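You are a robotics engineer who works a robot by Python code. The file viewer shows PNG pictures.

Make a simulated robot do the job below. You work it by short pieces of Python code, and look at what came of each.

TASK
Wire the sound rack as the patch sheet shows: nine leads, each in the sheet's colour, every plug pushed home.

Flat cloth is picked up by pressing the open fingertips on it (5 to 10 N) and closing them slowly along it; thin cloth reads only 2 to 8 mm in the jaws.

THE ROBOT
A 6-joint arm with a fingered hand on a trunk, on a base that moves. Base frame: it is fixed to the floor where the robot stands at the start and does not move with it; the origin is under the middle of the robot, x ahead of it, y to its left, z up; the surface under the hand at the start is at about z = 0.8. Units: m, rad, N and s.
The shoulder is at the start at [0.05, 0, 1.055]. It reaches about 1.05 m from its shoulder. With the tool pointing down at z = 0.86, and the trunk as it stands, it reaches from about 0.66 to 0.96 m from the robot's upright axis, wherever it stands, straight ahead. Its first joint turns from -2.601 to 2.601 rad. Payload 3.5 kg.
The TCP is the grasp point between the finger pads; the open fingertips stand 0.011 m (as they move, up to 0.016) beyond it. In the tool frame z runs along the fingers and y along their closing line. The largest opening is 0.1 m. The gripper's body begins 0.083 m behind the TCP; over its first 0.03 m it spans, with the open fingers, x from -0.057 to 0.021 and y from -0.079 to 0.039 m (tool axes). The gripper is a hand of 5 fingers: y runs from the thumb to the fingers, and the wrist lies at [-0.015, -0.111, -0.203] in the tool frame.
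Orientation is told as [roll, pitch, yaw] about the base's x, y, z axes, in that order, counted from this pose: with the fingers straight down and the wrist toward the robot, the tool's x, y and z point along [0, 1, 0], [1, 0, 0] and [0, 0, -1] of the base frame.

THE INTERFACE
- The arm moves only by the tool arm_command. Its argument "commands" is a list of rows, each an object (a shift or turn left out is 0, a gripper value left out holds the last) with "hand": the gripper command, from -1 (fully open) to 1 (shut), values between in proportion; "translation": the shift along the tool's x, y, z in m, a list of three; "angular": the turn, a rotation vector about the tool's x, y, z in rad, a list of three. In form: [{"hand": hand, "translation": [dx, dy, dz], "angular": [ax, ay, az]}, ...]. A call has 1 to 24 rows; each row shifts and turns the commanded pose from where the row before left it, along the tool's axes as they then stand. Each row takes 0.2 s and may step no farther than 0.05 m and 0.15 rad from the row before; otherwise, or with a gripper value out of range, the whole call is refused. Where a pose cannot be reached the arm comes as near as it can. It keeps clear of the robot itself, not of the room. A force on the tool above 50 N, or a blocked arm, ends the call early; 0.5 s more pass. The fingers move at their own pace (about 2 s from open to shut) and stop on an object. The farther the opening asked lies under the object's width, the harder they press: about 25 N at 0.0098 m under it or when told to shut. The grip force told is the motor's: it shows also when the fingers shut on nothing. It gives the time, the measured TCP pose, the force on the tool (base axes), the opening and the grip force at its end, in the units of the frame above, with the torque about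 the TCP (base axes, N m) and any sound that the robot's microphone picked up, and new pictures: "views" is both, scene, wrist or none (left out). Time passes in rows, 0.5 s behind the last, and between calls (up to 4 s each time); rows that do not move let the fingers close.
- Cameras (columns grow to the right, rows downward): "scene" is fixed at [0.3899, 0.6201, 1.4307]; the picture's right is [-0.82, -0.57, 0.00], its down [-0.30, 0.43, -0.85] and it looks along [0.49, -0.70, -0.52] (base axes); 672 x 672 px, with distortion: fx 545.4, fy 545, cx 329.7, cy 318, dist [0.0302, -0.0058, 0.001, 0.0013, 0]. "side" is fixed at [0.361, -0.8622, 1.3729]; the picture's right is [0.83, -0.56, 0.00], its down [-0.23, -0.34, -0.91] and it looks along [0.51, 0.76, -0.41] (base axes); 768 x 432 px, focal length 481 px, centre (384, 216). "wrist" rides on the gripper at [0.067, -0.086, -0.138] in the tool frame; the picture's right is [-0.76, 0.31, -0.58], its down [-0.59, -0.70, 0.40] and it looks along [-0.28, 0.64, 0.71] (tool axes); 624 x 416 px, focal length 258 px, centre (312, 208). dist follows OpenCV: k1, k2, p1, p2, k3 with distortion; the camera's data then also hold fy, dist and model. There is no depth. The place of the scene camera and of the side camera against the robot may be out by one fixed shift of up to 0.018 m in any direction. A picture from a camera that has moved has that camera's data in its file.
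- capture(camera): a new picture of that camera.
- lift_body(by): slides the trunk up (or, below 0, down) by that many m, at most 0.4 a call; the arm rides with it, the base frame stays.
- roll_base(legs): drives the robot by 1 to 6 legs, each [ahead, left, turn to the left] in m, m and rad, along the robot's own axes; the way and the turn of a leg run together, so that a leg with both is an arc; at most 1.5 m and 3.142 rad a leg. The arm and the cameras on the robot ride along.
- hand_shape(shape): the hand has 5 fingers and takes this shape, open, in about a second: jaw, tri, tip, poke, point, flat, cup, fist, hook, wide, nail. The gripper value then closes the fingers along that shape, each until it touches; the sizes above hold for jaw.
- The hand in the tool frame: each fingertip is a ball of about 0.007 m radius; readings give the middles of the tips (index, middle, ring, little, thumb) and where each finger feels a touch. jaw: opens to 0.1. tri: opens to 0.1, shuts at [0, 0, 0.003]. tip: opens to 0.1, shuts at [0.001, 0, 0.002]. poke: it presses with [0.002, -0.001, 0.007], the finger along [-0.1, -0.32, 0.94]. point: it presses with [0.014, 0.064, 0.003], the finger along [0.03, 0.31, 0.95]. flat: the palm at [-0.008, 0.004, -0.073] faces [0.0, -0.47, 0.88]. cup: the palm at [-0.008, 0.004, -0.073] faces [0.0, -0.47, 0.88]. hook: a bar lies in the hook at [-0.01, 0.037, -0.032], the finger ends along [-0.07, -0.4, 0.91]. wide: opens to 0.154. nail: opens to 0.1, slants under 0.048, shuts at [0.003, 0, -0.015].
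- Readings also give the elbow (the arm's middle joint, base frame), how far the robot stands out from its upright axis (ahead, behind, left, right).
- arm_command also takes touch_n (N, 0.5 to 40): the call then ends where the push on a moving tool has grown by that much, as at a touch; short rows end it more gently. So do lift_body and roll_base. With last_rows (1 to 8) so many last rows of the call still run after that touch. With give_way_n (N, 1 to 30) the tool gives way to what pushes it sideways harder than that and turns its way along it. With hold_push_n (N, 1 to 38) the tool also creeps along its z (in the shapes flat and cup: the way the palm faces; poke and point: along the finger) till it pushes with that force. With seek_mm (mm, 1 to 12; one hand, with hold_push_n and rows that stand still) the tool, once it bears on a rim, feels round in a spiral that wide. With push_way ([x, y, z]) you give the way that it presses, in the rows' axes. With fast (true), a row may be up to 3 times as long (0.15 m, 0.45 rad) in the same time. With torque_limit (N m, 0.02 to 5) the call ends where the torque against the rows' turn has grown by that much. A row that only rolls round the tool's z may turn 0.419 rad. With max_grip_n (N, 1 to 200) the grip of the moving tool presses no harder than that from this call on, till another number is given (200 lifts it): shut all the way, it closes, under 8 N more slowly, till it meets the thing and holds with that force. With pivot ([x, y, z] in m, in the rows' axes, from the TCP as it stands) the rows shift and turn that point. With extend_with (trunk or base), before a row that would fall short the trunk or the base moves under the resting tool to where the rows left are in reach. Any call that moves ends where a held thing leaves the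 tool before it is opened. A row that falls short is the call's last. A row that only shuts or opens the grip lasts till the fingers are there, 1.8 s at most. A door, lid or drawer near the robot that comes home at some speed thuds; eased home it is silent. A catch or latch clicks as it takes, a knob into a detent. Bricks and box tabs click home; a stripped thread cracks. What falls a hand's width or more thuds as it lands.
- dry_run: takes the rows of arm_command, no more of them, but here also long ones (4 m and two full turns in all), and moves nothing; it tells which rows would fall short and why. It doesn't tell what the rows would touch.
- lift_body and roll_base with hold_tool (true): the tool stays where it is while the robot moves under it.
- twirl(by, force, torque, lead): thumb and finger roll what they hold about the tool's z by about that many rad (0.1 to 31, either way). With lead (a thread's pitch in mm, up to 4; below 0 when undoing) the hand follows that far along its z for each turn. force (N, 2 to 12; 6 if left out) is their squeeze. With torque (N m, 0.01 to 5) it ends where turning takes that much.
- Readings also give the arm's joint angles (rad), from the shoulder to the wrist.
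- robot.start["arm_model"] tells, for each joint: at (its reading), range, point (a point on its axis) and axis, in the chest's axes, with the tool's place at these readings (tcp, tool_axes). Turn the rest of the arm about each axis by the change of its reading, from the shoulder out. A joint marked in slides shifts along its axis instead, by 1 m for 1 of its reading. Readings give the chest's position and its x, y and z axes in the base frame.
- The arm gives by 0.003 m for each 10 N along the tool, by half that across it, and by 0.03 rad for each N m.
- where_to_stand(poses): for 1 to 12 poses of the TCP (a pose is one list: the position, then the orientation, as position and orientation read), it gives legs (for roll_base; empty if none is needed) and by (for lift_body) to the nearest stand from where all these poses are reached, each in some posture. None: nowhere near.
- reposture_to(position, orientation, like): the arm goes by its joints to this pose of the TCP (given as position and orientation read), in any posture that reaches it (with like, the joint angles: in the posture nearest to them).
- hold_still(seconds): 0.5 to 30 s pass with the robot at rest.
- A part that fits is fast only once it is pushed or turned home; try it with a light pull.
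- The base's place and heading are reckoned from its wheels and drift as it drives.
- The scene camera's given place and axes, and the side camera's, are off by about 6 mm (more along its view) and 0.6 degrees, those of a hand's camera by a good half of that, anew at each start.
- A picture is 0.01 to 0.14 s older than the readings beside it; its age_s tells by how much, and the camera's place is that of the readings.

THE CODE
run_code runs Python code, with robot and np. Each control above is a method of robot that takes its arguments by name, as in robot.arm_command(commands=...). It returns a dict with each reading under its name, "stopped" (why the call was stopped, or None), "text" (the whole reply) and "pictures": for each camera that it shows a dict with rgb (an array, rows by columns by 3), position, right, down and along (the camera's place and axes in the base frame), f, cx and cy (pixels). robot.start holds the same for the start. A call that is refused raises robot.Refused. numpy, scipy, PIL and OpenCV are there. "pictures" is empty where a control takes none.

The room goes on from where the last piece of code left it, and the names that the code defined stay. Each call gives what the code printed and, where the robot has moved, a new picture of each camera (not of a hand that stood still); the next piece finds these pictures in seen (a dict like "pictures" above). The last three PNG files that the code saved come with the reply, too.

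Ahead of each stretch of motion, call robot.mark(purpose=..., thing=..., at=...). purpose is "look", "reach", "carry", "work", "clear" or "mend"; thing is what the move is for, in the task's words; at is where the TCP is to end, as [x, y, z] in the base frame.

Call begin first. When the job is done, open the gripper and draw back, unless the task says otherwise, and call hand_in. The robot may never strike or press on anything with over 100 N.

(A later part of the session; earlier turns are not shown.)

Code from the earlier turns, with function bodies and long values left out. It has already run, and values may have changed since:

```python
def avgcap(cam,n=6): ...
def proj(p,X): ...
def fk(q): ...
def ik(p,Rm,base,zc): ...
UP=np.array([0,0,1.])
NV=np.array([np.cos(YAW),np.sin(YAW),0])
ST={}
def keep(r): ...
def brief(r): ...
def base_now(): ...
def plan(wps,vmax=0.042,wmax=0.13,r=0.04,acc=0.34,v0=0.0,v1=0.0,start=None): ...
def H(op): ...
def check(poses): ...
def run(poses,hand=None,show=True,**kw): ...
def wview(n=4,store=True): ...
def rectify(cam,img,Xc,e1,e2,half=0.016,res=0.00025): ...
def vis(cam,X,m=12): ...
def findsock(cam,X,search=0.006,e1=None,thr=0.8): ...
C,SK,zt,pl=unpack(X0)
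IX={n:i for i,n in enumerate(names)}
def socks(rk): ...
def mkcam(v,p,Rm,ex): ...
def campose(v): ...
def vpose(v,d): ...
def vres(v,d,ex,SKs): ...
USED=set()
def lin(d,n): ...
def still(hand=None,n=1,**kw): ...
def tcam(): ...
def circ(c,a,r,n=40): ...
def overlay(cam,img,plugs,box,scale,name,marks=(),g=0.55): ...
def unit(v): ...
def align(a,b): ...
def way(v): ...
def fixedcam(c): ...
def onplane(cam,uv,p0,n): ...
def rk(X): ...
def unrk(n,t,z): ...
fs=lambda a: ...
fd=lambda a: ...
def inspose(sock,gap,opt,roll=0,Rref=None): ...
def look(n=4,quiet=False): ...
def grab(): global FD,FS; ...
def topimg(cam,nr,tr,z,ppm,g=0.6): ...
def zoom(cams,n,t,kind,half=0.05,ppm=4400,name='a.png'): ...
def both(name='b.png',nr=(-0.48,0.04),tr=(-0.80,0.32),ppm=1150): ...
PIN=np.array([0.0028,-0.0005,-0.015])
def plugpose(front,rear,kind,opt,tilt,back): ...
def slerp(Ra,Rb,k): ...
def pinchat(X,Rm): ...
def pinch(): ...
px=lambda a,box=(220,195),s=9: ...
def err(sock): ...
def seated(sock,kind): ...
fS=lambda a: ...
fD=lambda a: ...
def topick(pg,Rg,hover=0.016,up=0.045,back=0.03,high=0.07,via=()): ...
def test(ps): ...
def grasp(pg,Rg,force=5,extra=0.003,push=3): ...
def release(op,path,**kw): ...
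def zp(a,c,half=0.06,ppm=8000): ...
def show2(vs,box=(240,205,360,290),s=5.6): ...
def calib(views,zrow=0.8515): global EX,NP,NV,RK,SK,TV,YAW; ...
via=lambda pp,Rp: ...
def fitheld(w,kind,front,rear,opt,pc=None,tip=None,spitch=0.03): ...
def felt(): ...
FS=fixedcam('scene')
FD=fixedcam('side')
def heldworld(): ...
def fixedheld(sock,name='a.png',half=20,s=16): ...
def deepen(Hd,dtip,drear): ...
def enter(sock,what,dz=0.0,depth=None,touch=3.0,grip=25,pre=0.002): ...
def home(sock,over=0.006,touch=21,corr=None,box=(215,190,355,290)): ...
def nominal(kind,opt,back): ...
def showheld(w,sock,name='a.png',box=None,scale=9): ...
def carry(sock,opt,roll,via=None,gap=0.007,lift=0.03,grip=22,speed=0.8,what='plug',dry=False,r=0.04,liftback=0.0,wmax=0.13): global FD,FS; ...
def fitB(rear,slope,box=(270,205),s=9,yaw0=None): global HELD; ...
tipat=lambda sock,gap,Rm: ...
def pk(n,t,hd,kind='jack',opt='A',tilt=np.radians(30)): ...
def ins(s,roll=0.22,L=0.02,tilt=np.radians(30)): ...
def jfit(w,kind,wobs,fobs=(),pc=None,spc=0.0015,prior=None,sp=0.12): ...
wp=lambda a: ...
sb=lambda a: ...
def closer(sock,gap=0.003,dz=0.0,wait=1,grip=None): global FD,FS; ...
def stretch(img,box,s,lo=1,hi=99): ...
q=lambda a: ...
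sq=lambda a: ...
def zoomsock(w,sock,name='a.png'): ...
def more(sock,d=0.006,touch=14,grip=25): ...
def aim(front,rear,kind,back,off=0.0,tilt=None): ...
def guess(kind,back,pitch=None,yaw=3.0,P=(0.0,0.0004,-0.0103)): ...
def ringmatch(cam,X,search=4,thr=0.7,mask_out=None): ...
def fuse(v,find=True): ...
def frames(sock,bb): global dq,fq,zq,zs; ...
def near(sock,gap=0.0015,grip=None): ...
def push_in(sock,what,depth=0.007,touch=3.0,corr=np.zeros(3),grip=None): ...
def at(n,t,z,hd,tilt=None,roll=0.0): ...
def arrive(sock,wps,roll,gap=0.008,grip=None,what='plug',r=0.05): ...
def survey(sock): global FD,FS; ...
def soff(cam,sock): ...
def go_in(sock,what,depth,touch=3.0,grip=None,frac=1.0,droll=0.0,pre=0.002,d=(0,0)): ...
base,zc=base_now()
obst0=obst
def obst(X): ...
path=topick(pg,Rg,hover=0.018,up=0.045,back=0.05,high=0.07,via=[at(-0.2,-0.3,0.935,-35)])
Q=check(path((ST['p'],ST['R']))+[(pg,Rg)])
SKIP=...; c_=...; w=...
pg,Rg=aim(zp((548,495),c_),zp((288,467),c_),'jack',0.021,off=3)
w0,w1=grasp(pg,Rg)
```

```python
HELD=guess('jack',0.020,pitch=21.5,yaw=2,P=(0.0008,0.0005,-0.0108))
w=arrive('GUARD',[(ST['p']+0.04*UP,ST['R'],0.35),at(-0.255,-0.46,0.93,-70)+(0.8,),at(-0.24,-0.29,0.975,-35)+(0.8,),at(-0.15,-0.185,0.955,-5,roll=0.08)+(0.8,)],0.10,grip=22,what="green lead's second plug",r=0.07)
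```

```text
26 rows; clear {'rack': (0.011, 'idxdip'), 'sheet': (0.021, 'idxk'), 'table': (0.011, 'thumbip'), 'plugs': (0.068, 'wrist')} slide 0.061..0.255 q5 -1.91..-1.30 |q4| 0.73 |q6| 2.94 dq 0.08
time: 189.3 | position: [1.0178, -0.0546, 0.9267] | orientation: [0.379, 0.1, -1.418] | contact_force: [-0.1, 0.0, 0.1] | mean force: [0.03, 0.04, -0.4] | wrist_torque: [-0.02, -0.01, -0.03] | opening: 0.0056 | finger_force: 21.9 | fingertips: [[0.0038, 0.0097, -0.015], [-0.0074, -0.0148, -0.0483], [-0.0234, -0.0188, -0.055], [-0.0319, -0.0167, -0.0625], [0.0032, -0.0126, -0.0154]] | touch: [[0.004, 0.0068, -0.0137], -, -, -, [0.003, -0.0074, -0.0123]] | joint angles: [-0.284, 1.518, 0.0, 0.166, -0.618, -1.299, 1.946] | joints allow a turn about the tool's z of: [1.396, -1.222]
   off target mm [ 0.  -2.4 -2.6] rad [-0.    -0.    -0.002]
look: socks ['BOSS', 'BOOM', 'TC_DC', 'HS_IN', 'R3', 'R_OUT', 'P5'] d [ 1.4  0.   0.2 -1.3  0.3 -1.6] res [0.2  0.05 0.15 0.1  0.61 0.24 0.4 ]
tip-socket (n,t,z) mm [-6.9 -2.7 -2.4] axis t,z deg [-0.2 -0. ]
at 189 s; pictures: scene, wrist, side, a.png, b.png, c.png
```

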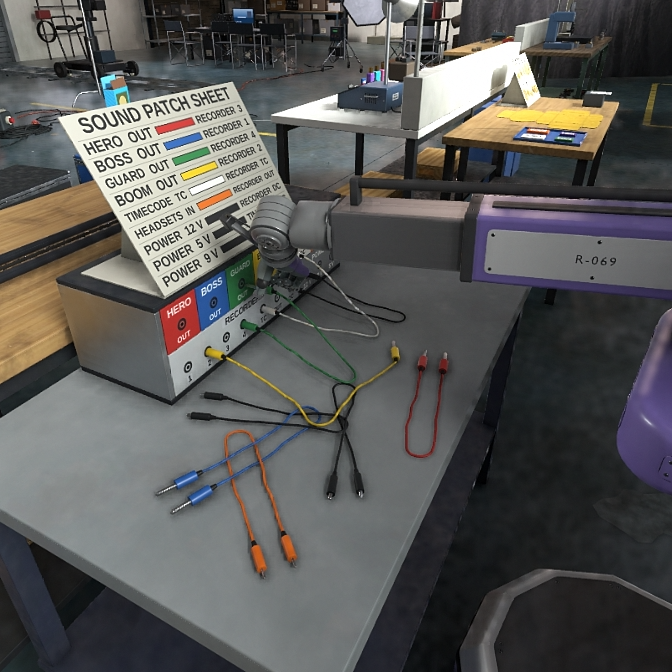

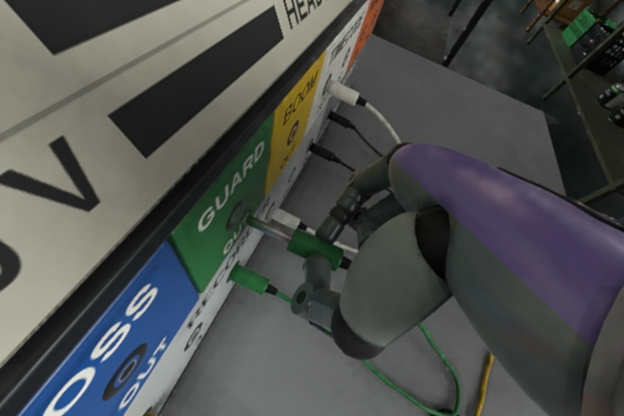

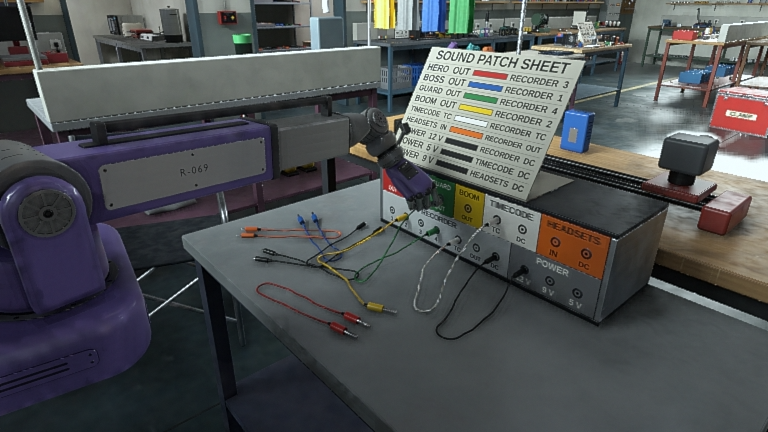

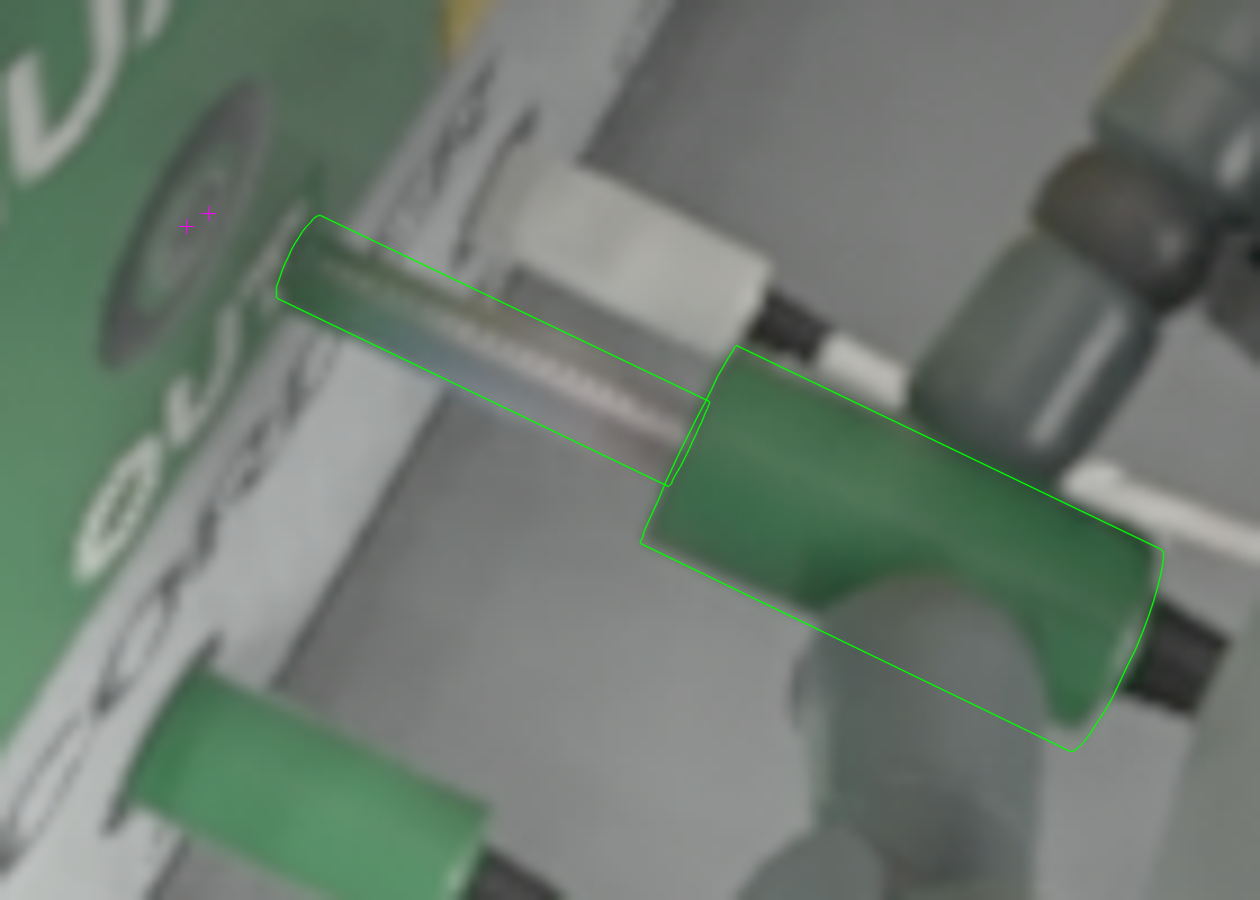

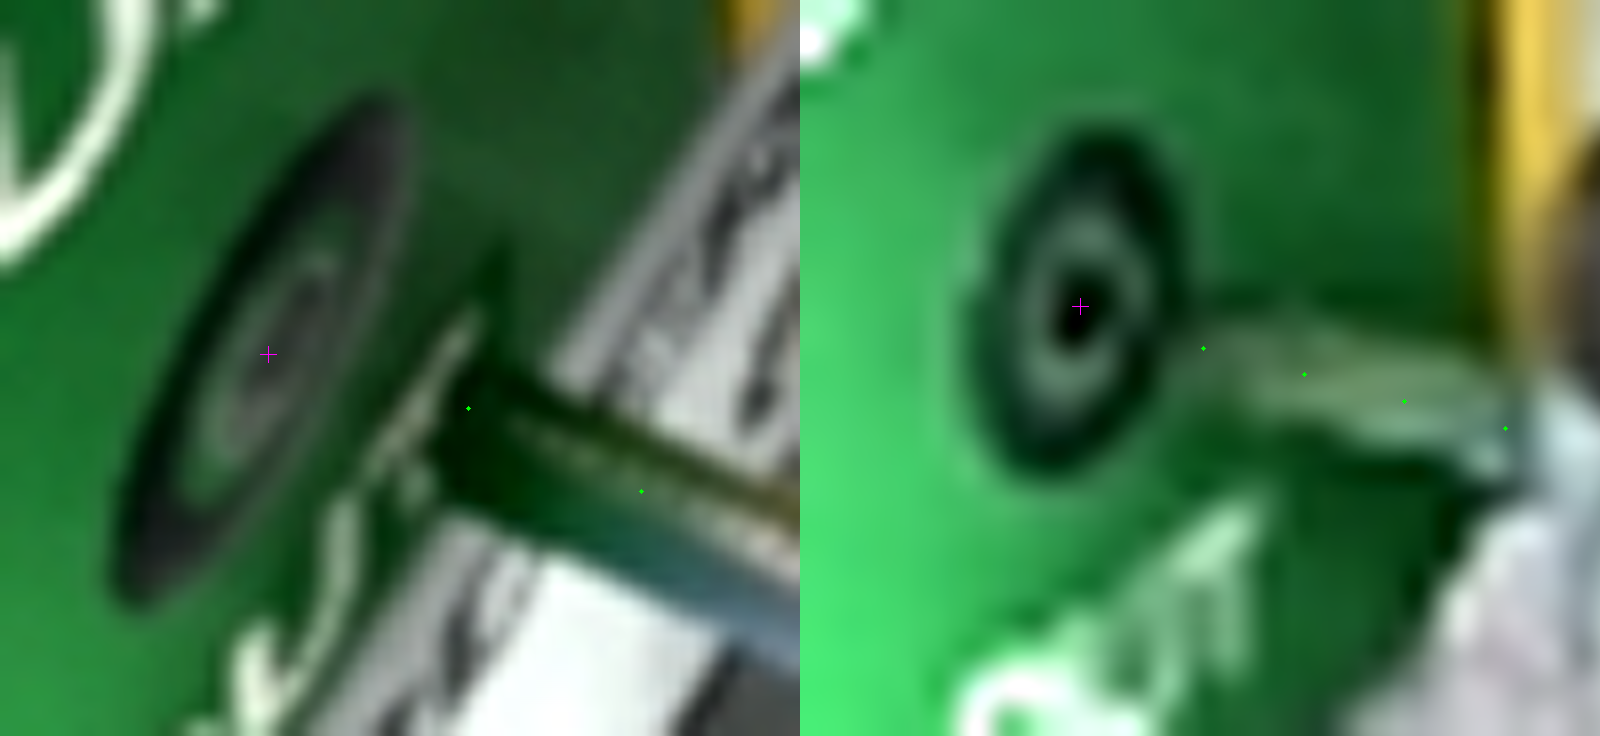

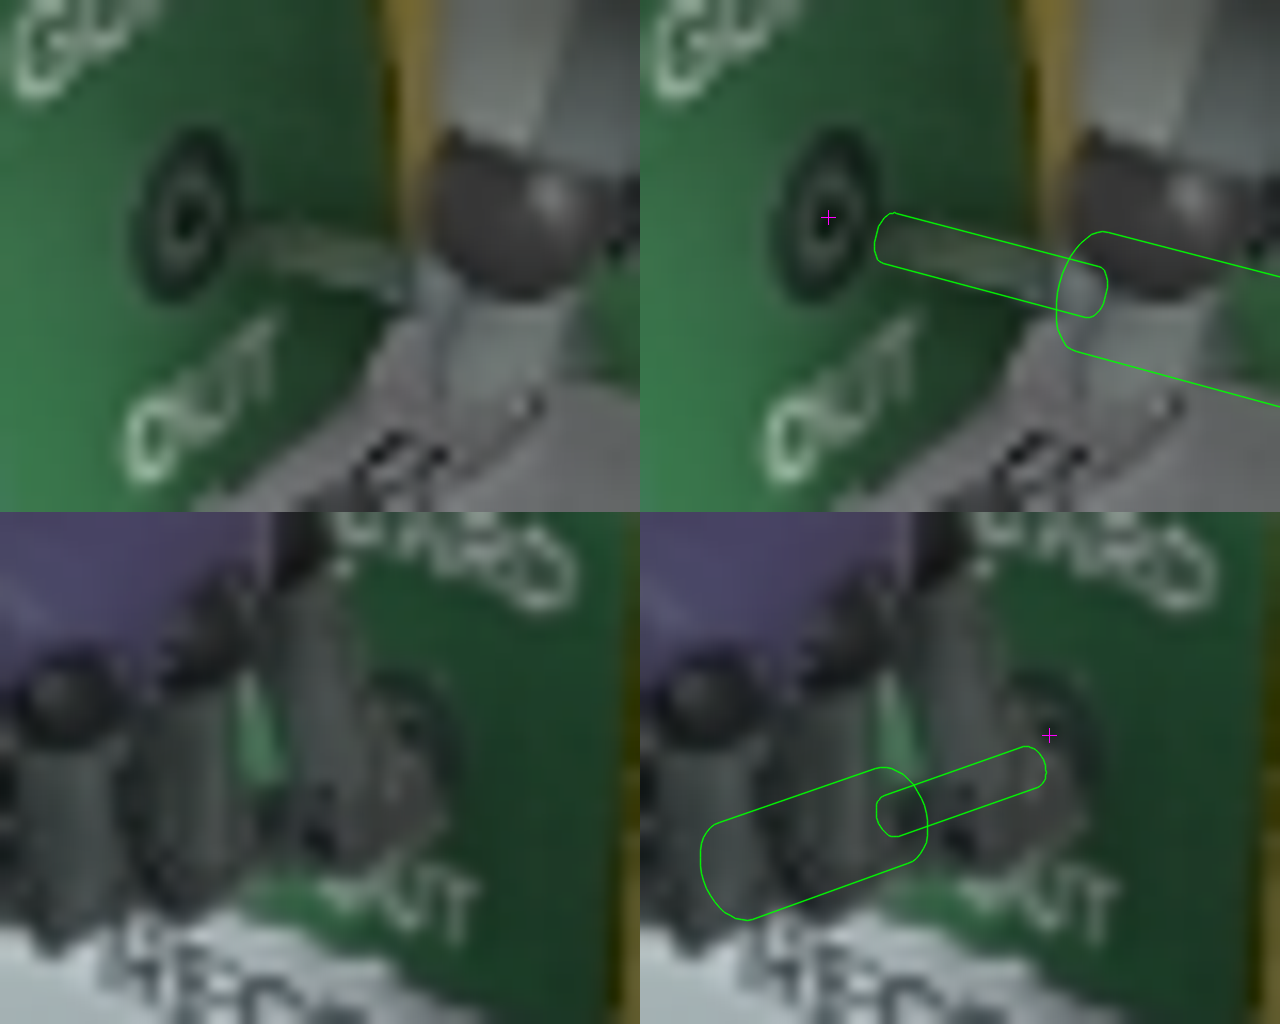

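```python
off=proj(FS,SK[IX['GUARD']])[0]-zs((1078,308)); print(off,soff(FS,'GUARD'))
HELD=jfit(w,'jack',[('front',wp((692,445)),0.4),('rear',wp((1112,638)),0.6),('axis',zq((700,532)),0.3),('axis',zq((505,450)),0.4)],
   [(FS,'axis',zs((1304,368))+off,0.25),(FS,'axis',zs((1404,396))+off,0.25),(FS,'axis',zs((1200,348))+off,0.4)],pc=felt(),spc=0.003)
showheld(w,'GUARD')
w,e,r=go_in('GUARD',"green lead into GUARD OUT",0.022,touch=4.0,grip=25,frac=0.8)
if e[0]>0.006:
    w,r=home('GUARD',over=0.008,touch=20); print(USED)
else:
    w=survey('GUARD')
```

```text
[ 0.0663 -0.0585] [-0.1038  0.0165]
res [ 0.3 -0.4  0.4 -0.5 -1.1 -0.6  0.   0.9  0.   0.4 -0.6  0.2  0.2 -0.6] 
 axis at pinch [  1.2   1.2 -10.2] behind front 19.3 pitch 19.3 yaw -1.0
tip-socket (n,t,z) mm [-7.1 -1.1 -0.7] axis t,z deg [2.5 2.5]
11 rows; clear {'rack': (0.009, 'thumbip'), 'sheet': (0.02, 'idxk'), 'table': (0.138, 'idxdip'), 'plugs': (0.088, 'idxdip')} slide 0.175..0.218 q5 -1.36..-1.33 |q4| 0.61 |q6| 1.95 dq 0.03
time: 191.7 | position: [1.0343, -0.0493, 0.9294] | orientation: [0.343, 0.099, -1.452] | contact_force: [3.1, 0.4, -0.5] | wrist_torque: [0.02, 0.07, 0.06] | opening: 0.005 | finger_force: 25.0 | fingertips: [[0.0044, 0.0102, -0.0158], [-0.0074, -0.0148, -0.0483], [-0.0234, -0.0188, -0.055], [-0.0319, -0.0167, -0.0625], [0.0034, -0.0121, -0.0134]] | touch: [[0.0043, 0.007, -0.0132], -, -, -, [0.0039, -0.0069, -0.0126]] | joint angles: [-0.288, 1.529, 0.0, 0.194, -0.611, -1.356, 1.946] | joints allow a turn about the tool's z of: [1.396, -1.396] | stopped in row 9: the force on the tool changed by as much as was asked; the commanded pose now lies on the row's line, as far along as the tool got
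   off target mm [-13.1  -0.8   0.1] rad [-0.001  0.     0.006]
look: socks ['BOOM', 'R3'] d [ 2.   0.8  0.3 -0.2  1.2 -0.6] res [0.04 0.04]
entered [11.1  1.5  0.4]
tip-socket (n,t,z) mm [11.1  1.5  0.4] axis t,z deg [0.8 0.4]
time: 193.5 | position: [1.0548, -0.0478, 0.9298] | orientation: [0.343, 0.1, -1.457] | contact_force: [-16.0, -1.6, -1.4] | wrist_torque: [0.04, -0.21, -0.05] | opening: 0.005 | finger_force: 25.1 | fingertips: [[0.0044, 0.0102, -0.0158], [-0.0074, -0.0148, -0.0483], [-0.0234, -0.0188, -0.055], [-0.0319, -0.0167, -0.0625], [0.0006, -0.0112, -0.0149]] | touch: [[0.0036, 0.0071, -0.0129], -, -, -, [0.0023, -0.0068, -0.0117]] | joint angles: [-0.281, 1.529, 0.0, 0.215, -0.611, -1.356, 1.946] | joints allow a turn about the tool's z of: [1.396, -1.396] | heard: snap
   off target mm [-7.8 -2.5  0.2] rad [ 0.001 -0.001 -0.004]
look: socks [] d [ 0.2  0.9  0.3 -0.7 -0.7 -0.3] res []
tip-socket [29.7  0.7  0.8]
{'R2', 'R4', 'GUARD', 'R_DC', 'R_TC', 'TC_TC', 'P12'}
at 194 s; pictures: scene, wrist, side, a.png
```

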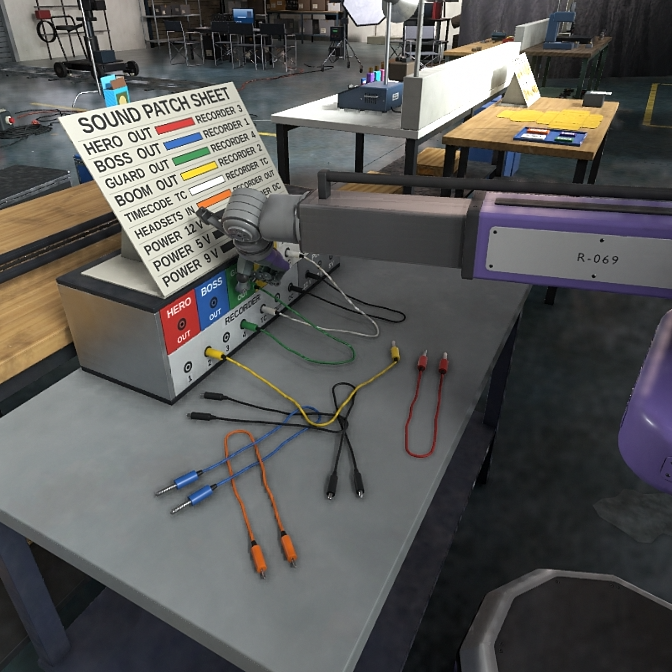

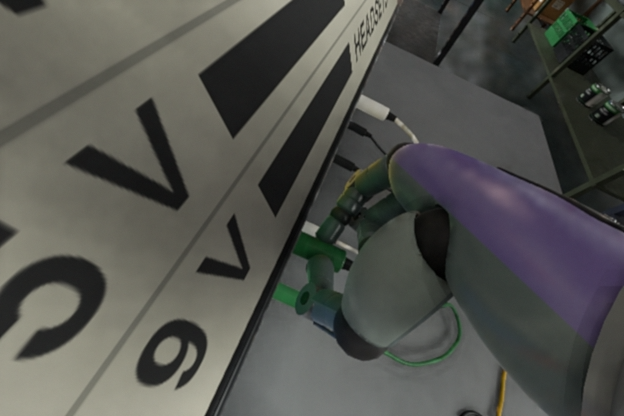

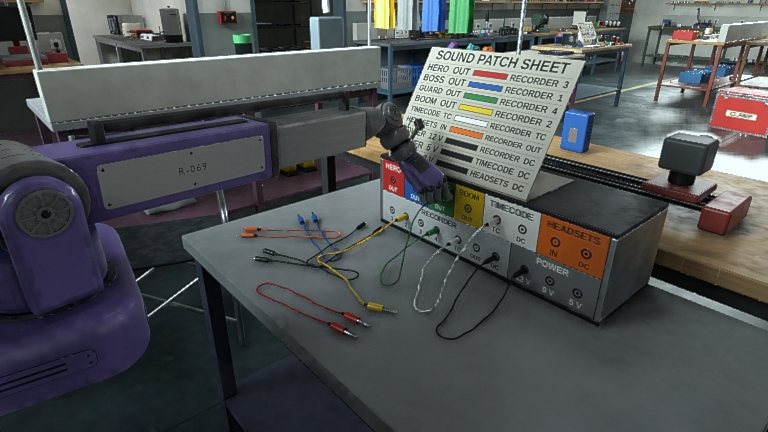

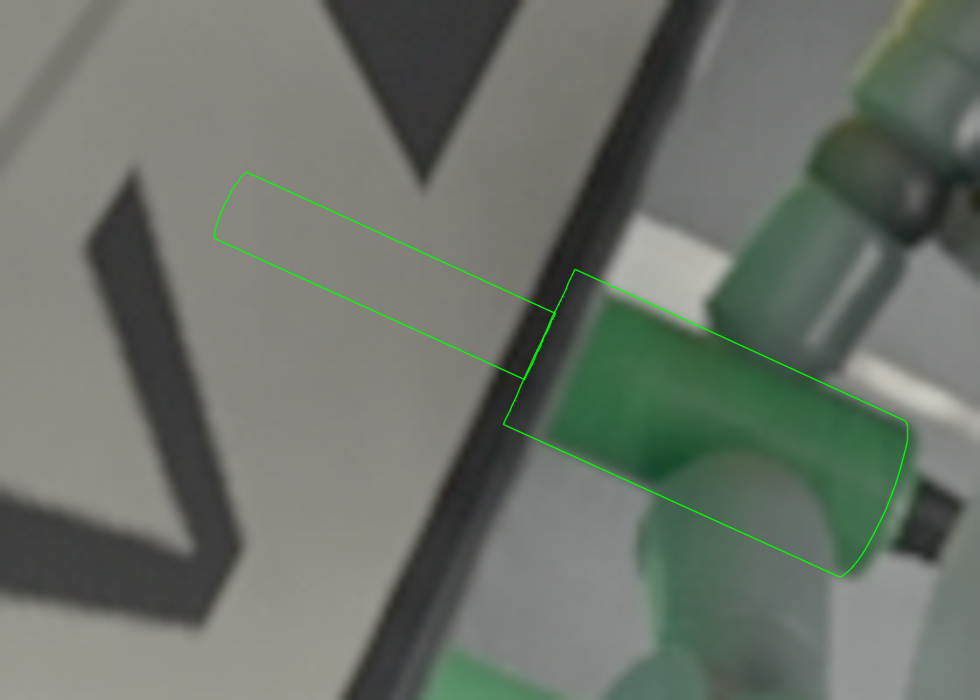

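```python
grab(); both()
base,zc=base_now()
t23=np.radians(23)
T={'o2':pk(-.331,.198,139),'B2':pk(-.36,.058,124),'B1':pk(-.33,.078,109),'A2':pk(-.067,.052,20),'y2':pk(-.29,-.268,-60,tilt=t23),'o1':pk(-.33,-.53,-85,tilt=t23),'k2':pk(-.3,-.2,95,tilt=t23),
   'P5':ins('P5',L=0.015),'P9':ins('P9',L=0.015),'R_OUT':ins('R_OUT',L=0.015),'HS_DC':ins('HS_DC',0.1,0.015,t23),'BOOM':ins('BOOM',0.1,0.015,t23)}
res=[]
for dx in np.arange(-0.16,0.021,0.02):
    for dy in np.arange(-0.2,0.21,0.04):
        for dz in (0,0.05):
            b=np.array(base)+[dx,dy,0]; Q=np.array([ik(*v,b,zc+dz) for v in T.values()])
            m=min(Q[:,3].min(),0.3316-Q[:,3].max(),(2.0-abs(Q[:,5]).max())*0.3,(3.0-abs(Q[:,6]).max())*0.3); res.append((m,dx,dy,dz,Q))
res.sort(key=lambda x:-x[0])
for m,dx,dy,dz,Q in res[:6]: print('%.3f %.2f %.2f %.2f'%(m,dx,dy,dz),' '.join('%s %.2f/%.1f/%.1f'%(k,*q[[3,5,6]]) for k,q in zip(T,Q)))
```

```text
0.016 -0.08 -0.08 0.00 o2 0.18/-0.9/-0.6 B2 0.06/-0.8/-0.6 B1 0.07/-0.6/-0.2 A2 0.31/-1.1/2.2 y2 0.19/-1.8/2.9 o1 0.21/-1.8/2.9 k2 0.03/-0.7/-0.5 P5 0.31/-0.9/1.7 P9 0.29/-0.9/1.8 R_OUT 0.28/-1.0/2.1 HS_DC 0.31/-1.1/1.6 BOOM 0.29/-1.3/2.0
0.016 -0.06 0.00 0.05 o2 0.14/-0.9/-0.8 B2 0.04/-0.8/-0.8 B1 0.04/-0.6/-0.5 A2 0.26/-1.0/2.2 y2 0.17/-1.7/2.9 o1 0.22/-1.7/2.9 k2 0.03/-0.7/-0.8 P5 0.32/-0.8/1.6 P9 0.30/-0.8/1.7 R_OUT 0.26/-0.9/2.0 HS_DC 0.31/-1.0/1.5 BOOM 0.26/-1.2/1.9
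0.016 -0.06 -0.04 0.05 o2 0.16/-0.9/-0.7 B2 0.05/-0.8/-0.7 B1 0.05/-0.6/-0.4 A2 0.28/-1.0/2.3 y2 0.18/-1.7/2.9 o1 0.22/-1.7/2.9 k2 0.03/-0.7/-0.7 P5 0.31/-0.8/1.7 P9 0.29/-0.8/1.8 R_OUT 0.27/-1.0/2.0 HS_DC 0.30/-1.0/1.6 BOOM 0.27/-1.2/2.0
0.015 -0.04 0.00 0.05 o2 0.12/-0.9/-0.8 B2 0.02/-0.8/-0.8 B1 0.02/-0.6/-0.6 A2 0.25/-1.0/2.3 y2 0.15/-1.7/2.9 o1 0.21/-1.7/2.9 k2 0.01/-0.7/-0.8 P5 0.30/-0.8/1.6 P9 0.28/-0.8/1.7 R_OUT 0.24/-0.9/2.0 HS_DC 0.29/-1.0/1.5 BOOM 0.24/-1.2/1.9
0.012 -0.08 -0.04 0.00 o2 0.15/-1.0/-0.6 B2 0.05/-0.9/-0.6 B1 0.05/-0.6/-0.3 A2 0.28/-1.1/2.2 y2 0.18/-1.8/2.9 o1 0.22/-1.8/2.9 k2 0.03/-0.8/-0.6 P5 0.32/-0.9/1.6 P9 0.30/-0.9/1.7 R_OUT 0.28/-1.0/2.0 HS_DC 0.32/-1.1/1.6 BOOM 0.29/-1.2/1.9
0.012 -0.06 0.00 0.00 o2 0.12/-1.0/-0.7 B2 0.02/-0.9/-0.7 B1 0.02/-0.7/-0.4 A2 0.25/-1.0/2.2 y2 0.15/-1.8/2.9 o1 0.21/-1.8/2.8 k2 0.01/-0.8/-0.7 P5 0.31/-0.9/1.6 P9 0.29/-0.9/1.7 R_OUT 0.25/-1.0/1.9 HS_DC 0.31/-1.0/1.5 BOOM 0.26/-1.2/1.9
at 194 s; pictures: b.png
```

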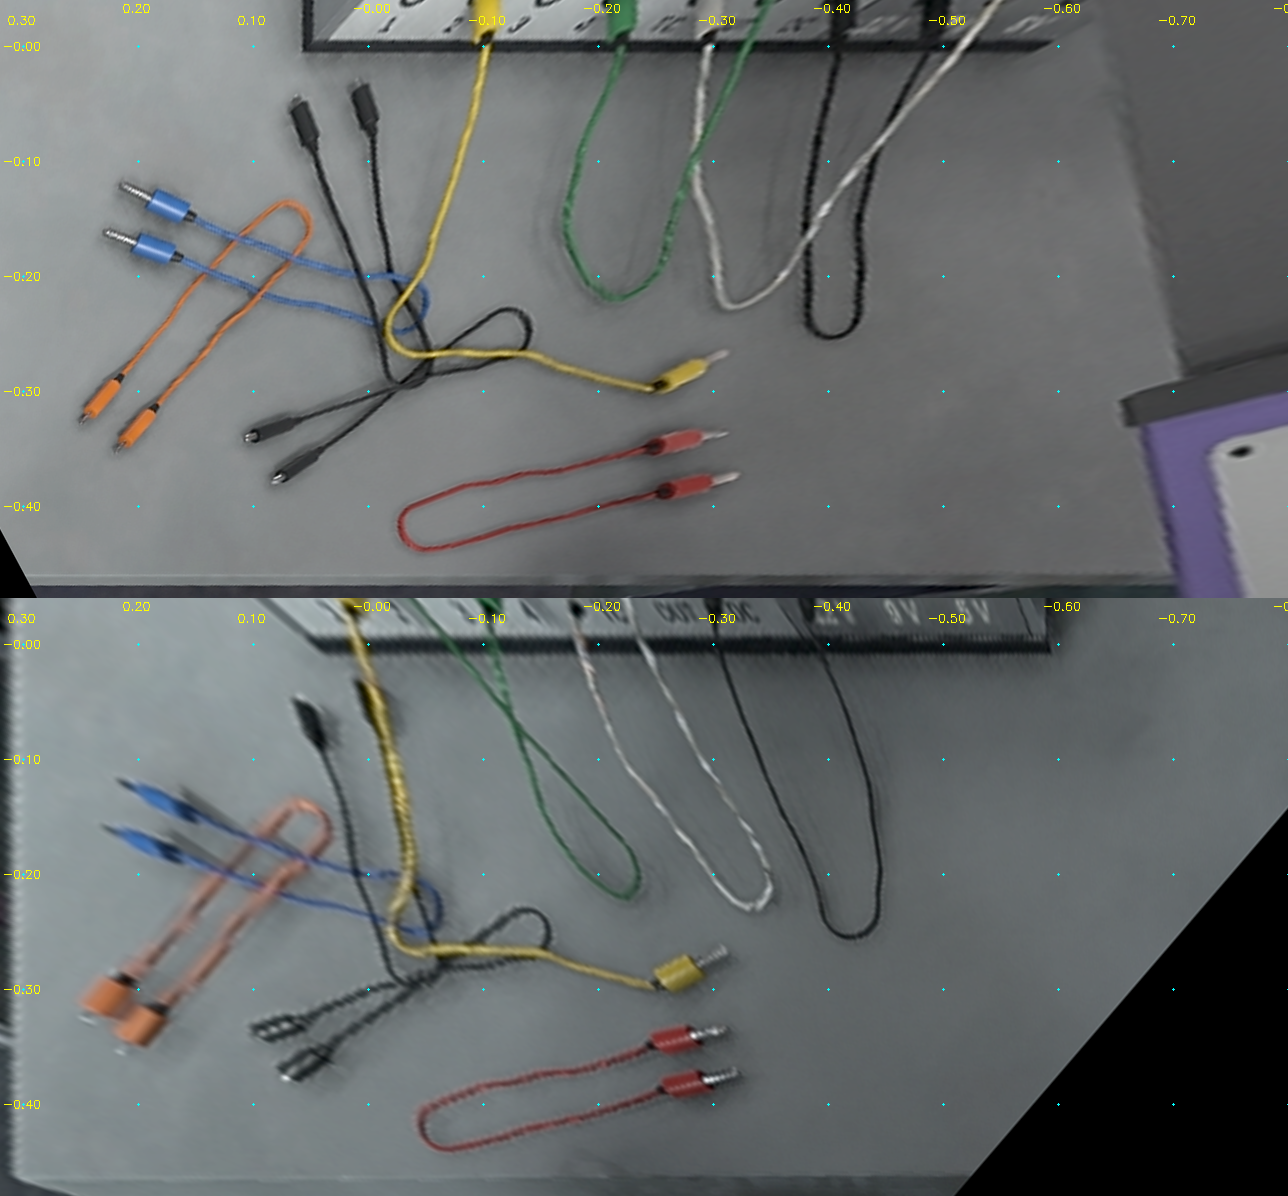

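```python
TILT=np.radians(30); SKIP='GUARD'
pg,Rg=aim((-0.3445,0.2108),(-0.3185,0.1872),'mini',0.021,off=0)
db=np.array([-0.075,-0.07,0])
def path(st): return plan([(st[0]+0.035*UP-0.04*NV,st[1],0.6),at(-0.13,0.02,0.97,45),(pg-db+0.06*UP,Rg)],start=st,r=0.06)
ok=test(path((ST['p'],ST['R']))); print(rk(pg+Rg@PIN))
if ok:
    robot.mark(purpose="reach",thing="orange lead's first plug",at=[float(x) for x in pg])
    r=release(0.023,path); SKIP=None
    r=keep(robot.roll_base(legs=[[db[0],db[1],0]])); brief(r)
    w=look(6); print(rk(pinch()),base_now())
    c_=(-0.325,0.205); zoom([w['cam']|{'rgb':w['rgb']}],*c_,'mini',0.06,8000)
```

```text
23 rows; clear {'rack': (0.021, 'thumbip'), 'sheet': (0.033, 'idxk'), 'table': (0.061, 'thumbip'), 'plugs': (0.097, 'idxdip')} slide 0.046..0.206 q5 -1.40..-0.63 |q4| 0.78 |q6| 1.94 dq 0.21
every row is in reach
[-0.3277  0.1956  0.8085]
23 rows; clear {'rack': (0.021, 'thumbip'), 'sheet': (0.033, 'idxk'), 'table': (0.061, 'thumbip'), 'plugs': (0.097, 'idxdip')} slide 0.046..0.206 q5 -1.40..-0.63 |q4| 0.78 |q6| 1.94 dq 0.21
time: 200.6 | position: [0.7737, 0.3516, 0.8508] | orientation: [0.521, -0.002, 0.958] | contact_force: [-0.4, -0.8, 0.1] | wrist_torque: [-0.01, 0.01, -0.02] | opening: 0.0237 | finger_force: 0.1 | fingertips: [[0.0026, 0.0186, -0.0142], [-0.0101, -0.0118, -0.0333], [-0.0233, -0.0162, -0.0409], [-0.0327, -0.0159, -0.0494], [0.0019, -0.0204, -0.0146]] | joint angles: [-0.607, 1.356, 0.0, 0.15, 0.784, -0.97, -0.51] | joints allow a turn about the tool's z of: [2.618, -1.92]
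   off target mm [ 0.1 -0.6 -3.3]
time: 201.8 | position: [0.6996, 0.2882, 0.8502] | orientation: [0.521, -0.001, 0.958] | contact_force: [0.1, -0.2, -0.3] | wrist_torque: [-0.02, 0.01, 0.0] | opening: 0.0237 | finger_force: 0.1 | fingertips: [[0.0026, 0.0186, -0.0142], [-0.0101, -0.0118, -0.0333], [-0.0233, -0.0162, -0.0409], [-0.0327, -0.0159, -0.0494], [0.0019, -0.0204, -0.0146]] | joint angles: [-0.607, 1.356, 0.0, 0.15, 0.784, -0.97, -0.51]
look: socks [] d [ 0.1 -0.9  0.1 -0.4 -0.9  0.6] res []
[-0.326   0.2006  0.8647] ([0.1733, -0.2191, np.float64(-0.00329998802107827)], 1.1548)
at 202 s; pictures: scene, wrist, side, a.png
```

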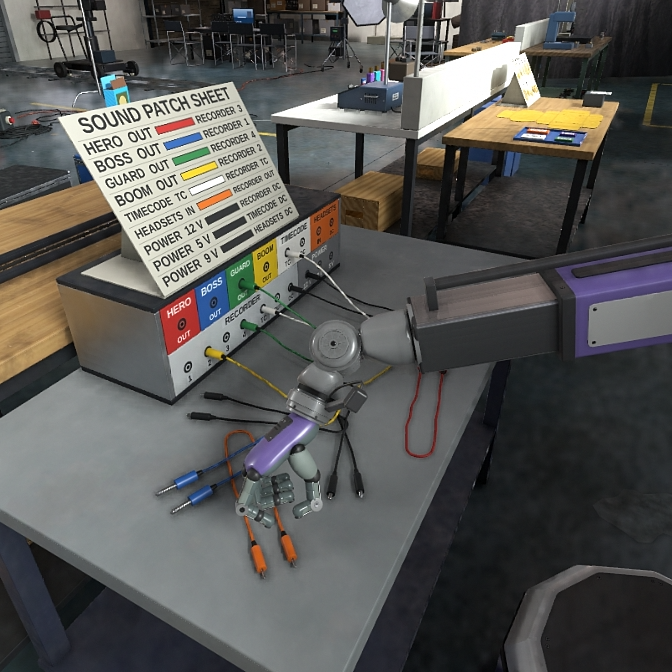

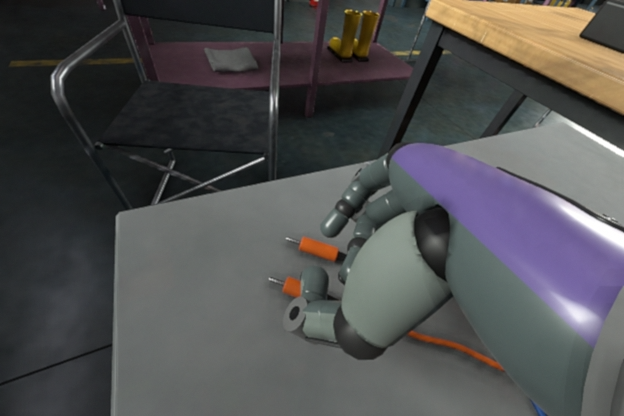

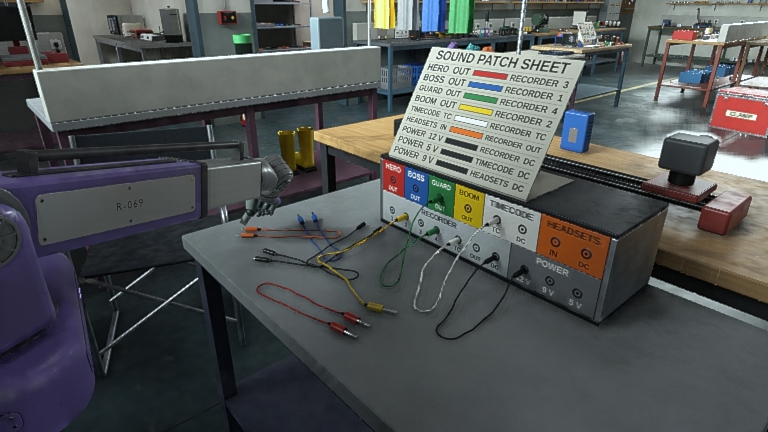

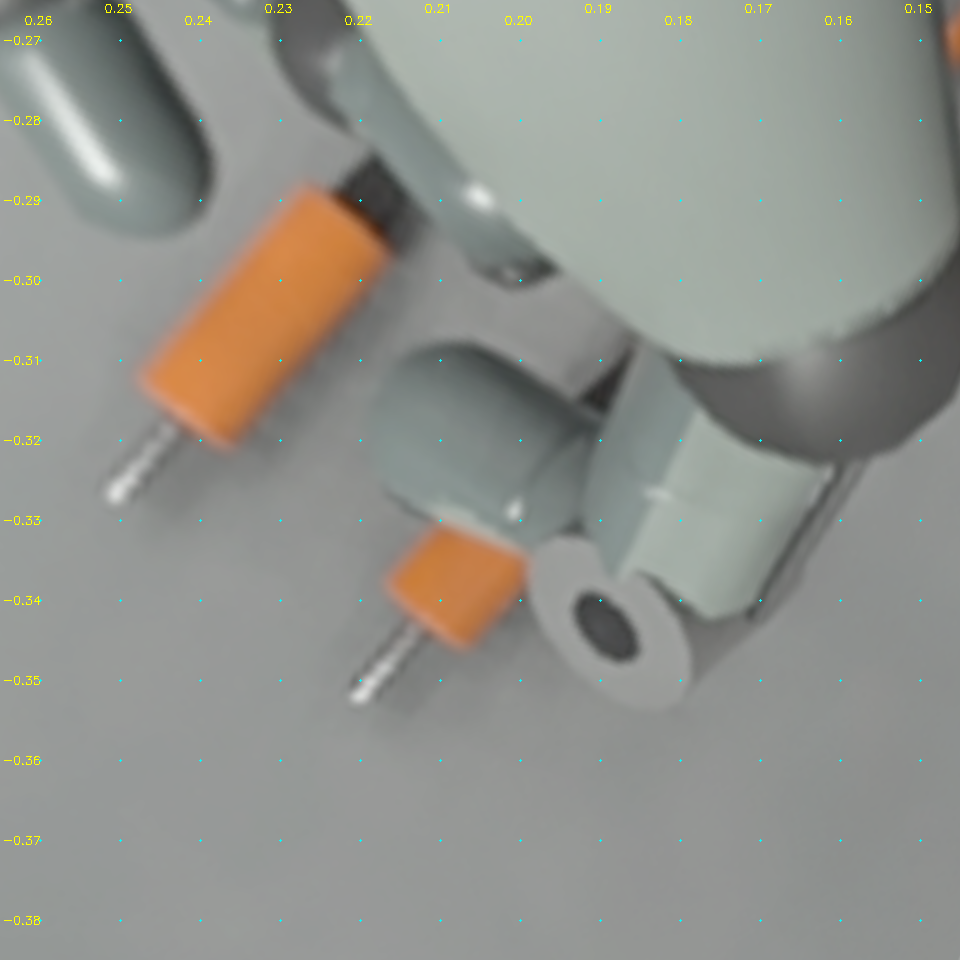

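```python
pg,Rg=aim((-0.3425,0.2114),(-0.3179,0.1912),'mini',0.021,off=0); check([(pg,Rg)])
r=run(plan([(pg+0.016*UP,Rg,0.5)]),show=False); w=look(2,True)
w0,w1=grasp(pg,Rg)
HELD=nominal('mini','A',0.021); show2((w0,w1)); print(ST['touch'],ST['opening'])
```

```text
1 rows; clear {'rack': (0.252, 'wrist'), 'sheet': (0.259, 'wrist'), 'table': (0.001, 'thumbip'), 'plugs': (0.238, 'wrist')} slide 0.170..0.170 q5 -0.95..-0.95 |q4| 0.84 |q6| 0.62 dq 0.00
down: [0.6962, 0.2833, 0.7943] [-1.1, 0.9, 2.0] [[-0.0017, 0.0169, -0.0072], None, None, None, None] stopped in row 5: the force on
pinch [-0.3285  0.1979  0.8092]
time: 206.9 | position: [0.6981, 0.2841, 0.795] | orientation: [0.53, -0.002, 1.004] | contact_force: [-0.4, 0.0, 3.3] | mean force: [-0.42, 0.73, 3.09] | wrist_torque: [-0.01, 0.0, 0.04] | opening: 0.0056 | finger_force: 4.7 | fingertips: [[0.0034, 0.0104, -0.0157], [-0.0082, -0.0143, -0.0438], [-0.0233, -0.0192, -0.0509], [-0.0319, -0.0175, -0.0578], [0.0036, -0.0125, -0.0145]] | touch: [[0.0032, 0.0049, -0.0143], -, -, -, [0.0025, -0.0052, -0.014]] | joint angles: [-0.599, 1.271, 0.0, 0.169, 0.846, -0.951, -0.627] | joints allow a turn about the tool's z of: [2.793, -1.571]
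pinch [-0.3277  0.1975  0.8088]
[[0.0032, 0.0049, -0.0143], None, None, None, [0.0025, -0.0052, -0.014]] 0.0056
at 207 s; pictures: scene, wrist, side, a.png
```

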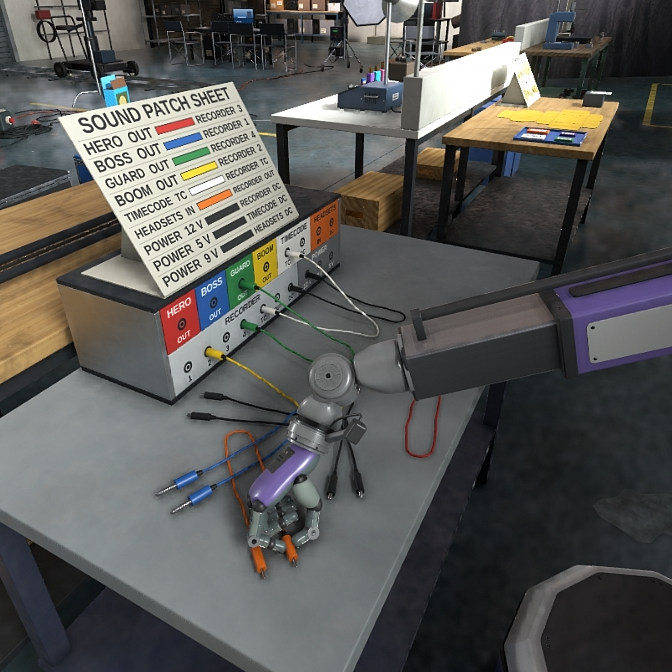

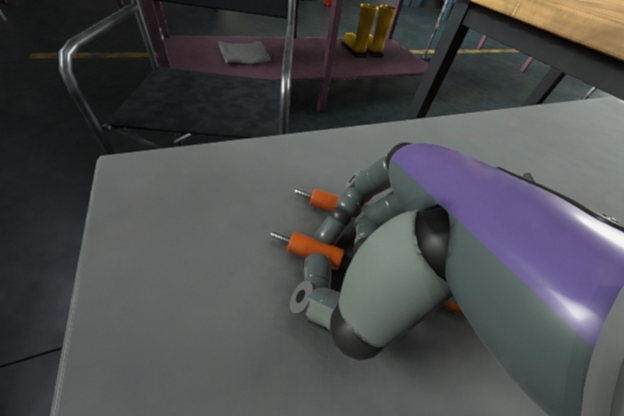

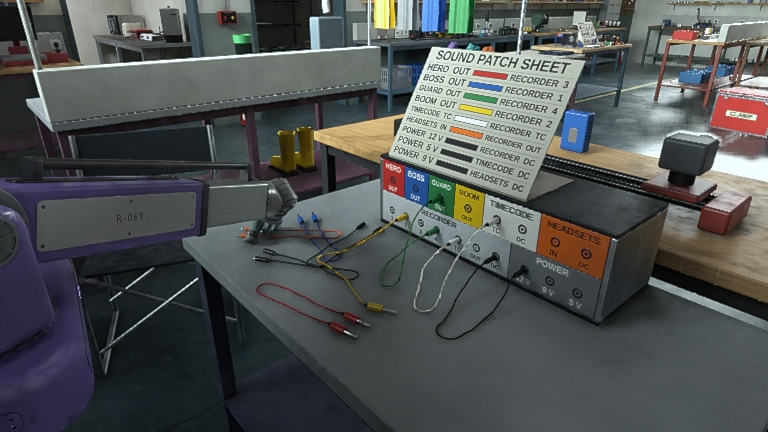

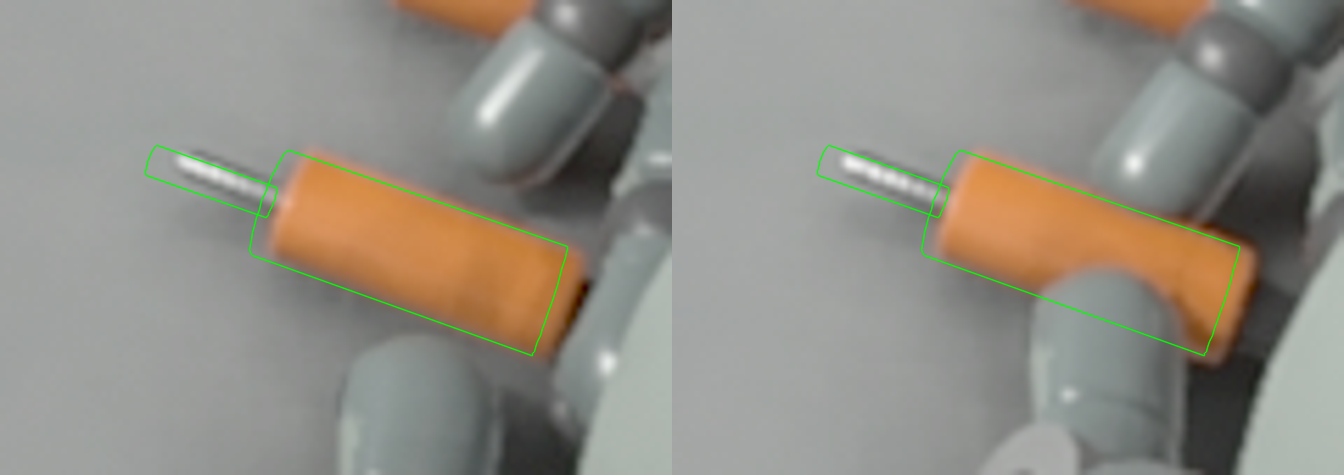

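```python
HELD=guess('mini',0.0195,yaw=1,P=(0.0008,0.0,-0.0112))
wps=[(ST['p']+0.04*UP,ST['R'],0.35),at(-0.27,0.13,0.95,115)+(0.7,),at(-0.2,0.0,1.06,70)+(0.7,),at(-0.19,-0.08,1.12,50)+(0.6,)]
ps=plan(wps,r=0.08); ok=test(ps)
if ok:
    robot.mark(purpose="carry",thing="orange lead's first plug",at=[float(x) for x in inspose('R_OUT',0.008,'A',0.22)[0]])
    r=run(ps,1.0,max_grip_n=14); w=look(3); grab(); both()
```

```text
23 rows; clear {'rack': (0.175, 'idxpip'), 'sheet': (0.177, 'idxpip'), 'table': (0.011, 'thumbip'), 'plugs': (0.214, 'ringp')} slide 0.072..0.168 q5 -1.05..-0.81 |q4| 0.84 |q6| 1.21 dq 0.12
every row is in reach
time: 212.8 | position: [0.8741, 0.0274, 1.1057] | orientation: [0.526, 0.0, -0.578] | contact_force: [-0.3, -0.5, 0.1] | wrist_torque: [0.01, -0.03, 0.02] | opening: 0.0001 | finger_force: 9.2 | fingertips: [[0.0049, 0.0025, -0.0175], [-0.0079, -0.0157, -0.0496], [-0.0227, -0.0184, -0.0546], [-0.0319, -0.0184, -0.0617], [0.0013, -0.0062, -0.0167]] | joint angles: [-0.407, 1.791, 0.0, 0.072, -0.325, -1.045, 1.215] | joints allow a turn about the tool's z of: [1.92, -3.491] | heard: thud | stopped in row 23: the held thing left the tool; the commanded pose is now the measured one
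   off target mm [-1.3  1.7  0.1] rad [ 0.002 -0.001  0.   ]
look: socks ['HERO', 'BOSS', 'R1', 'R3'] d [-0.6 -1.6 -0.3 -1.3  1.8 -1.6] res [0.2  0.14 0.15 0.12]
at 213 s; pictures: scene, wrist, side, b.png
```

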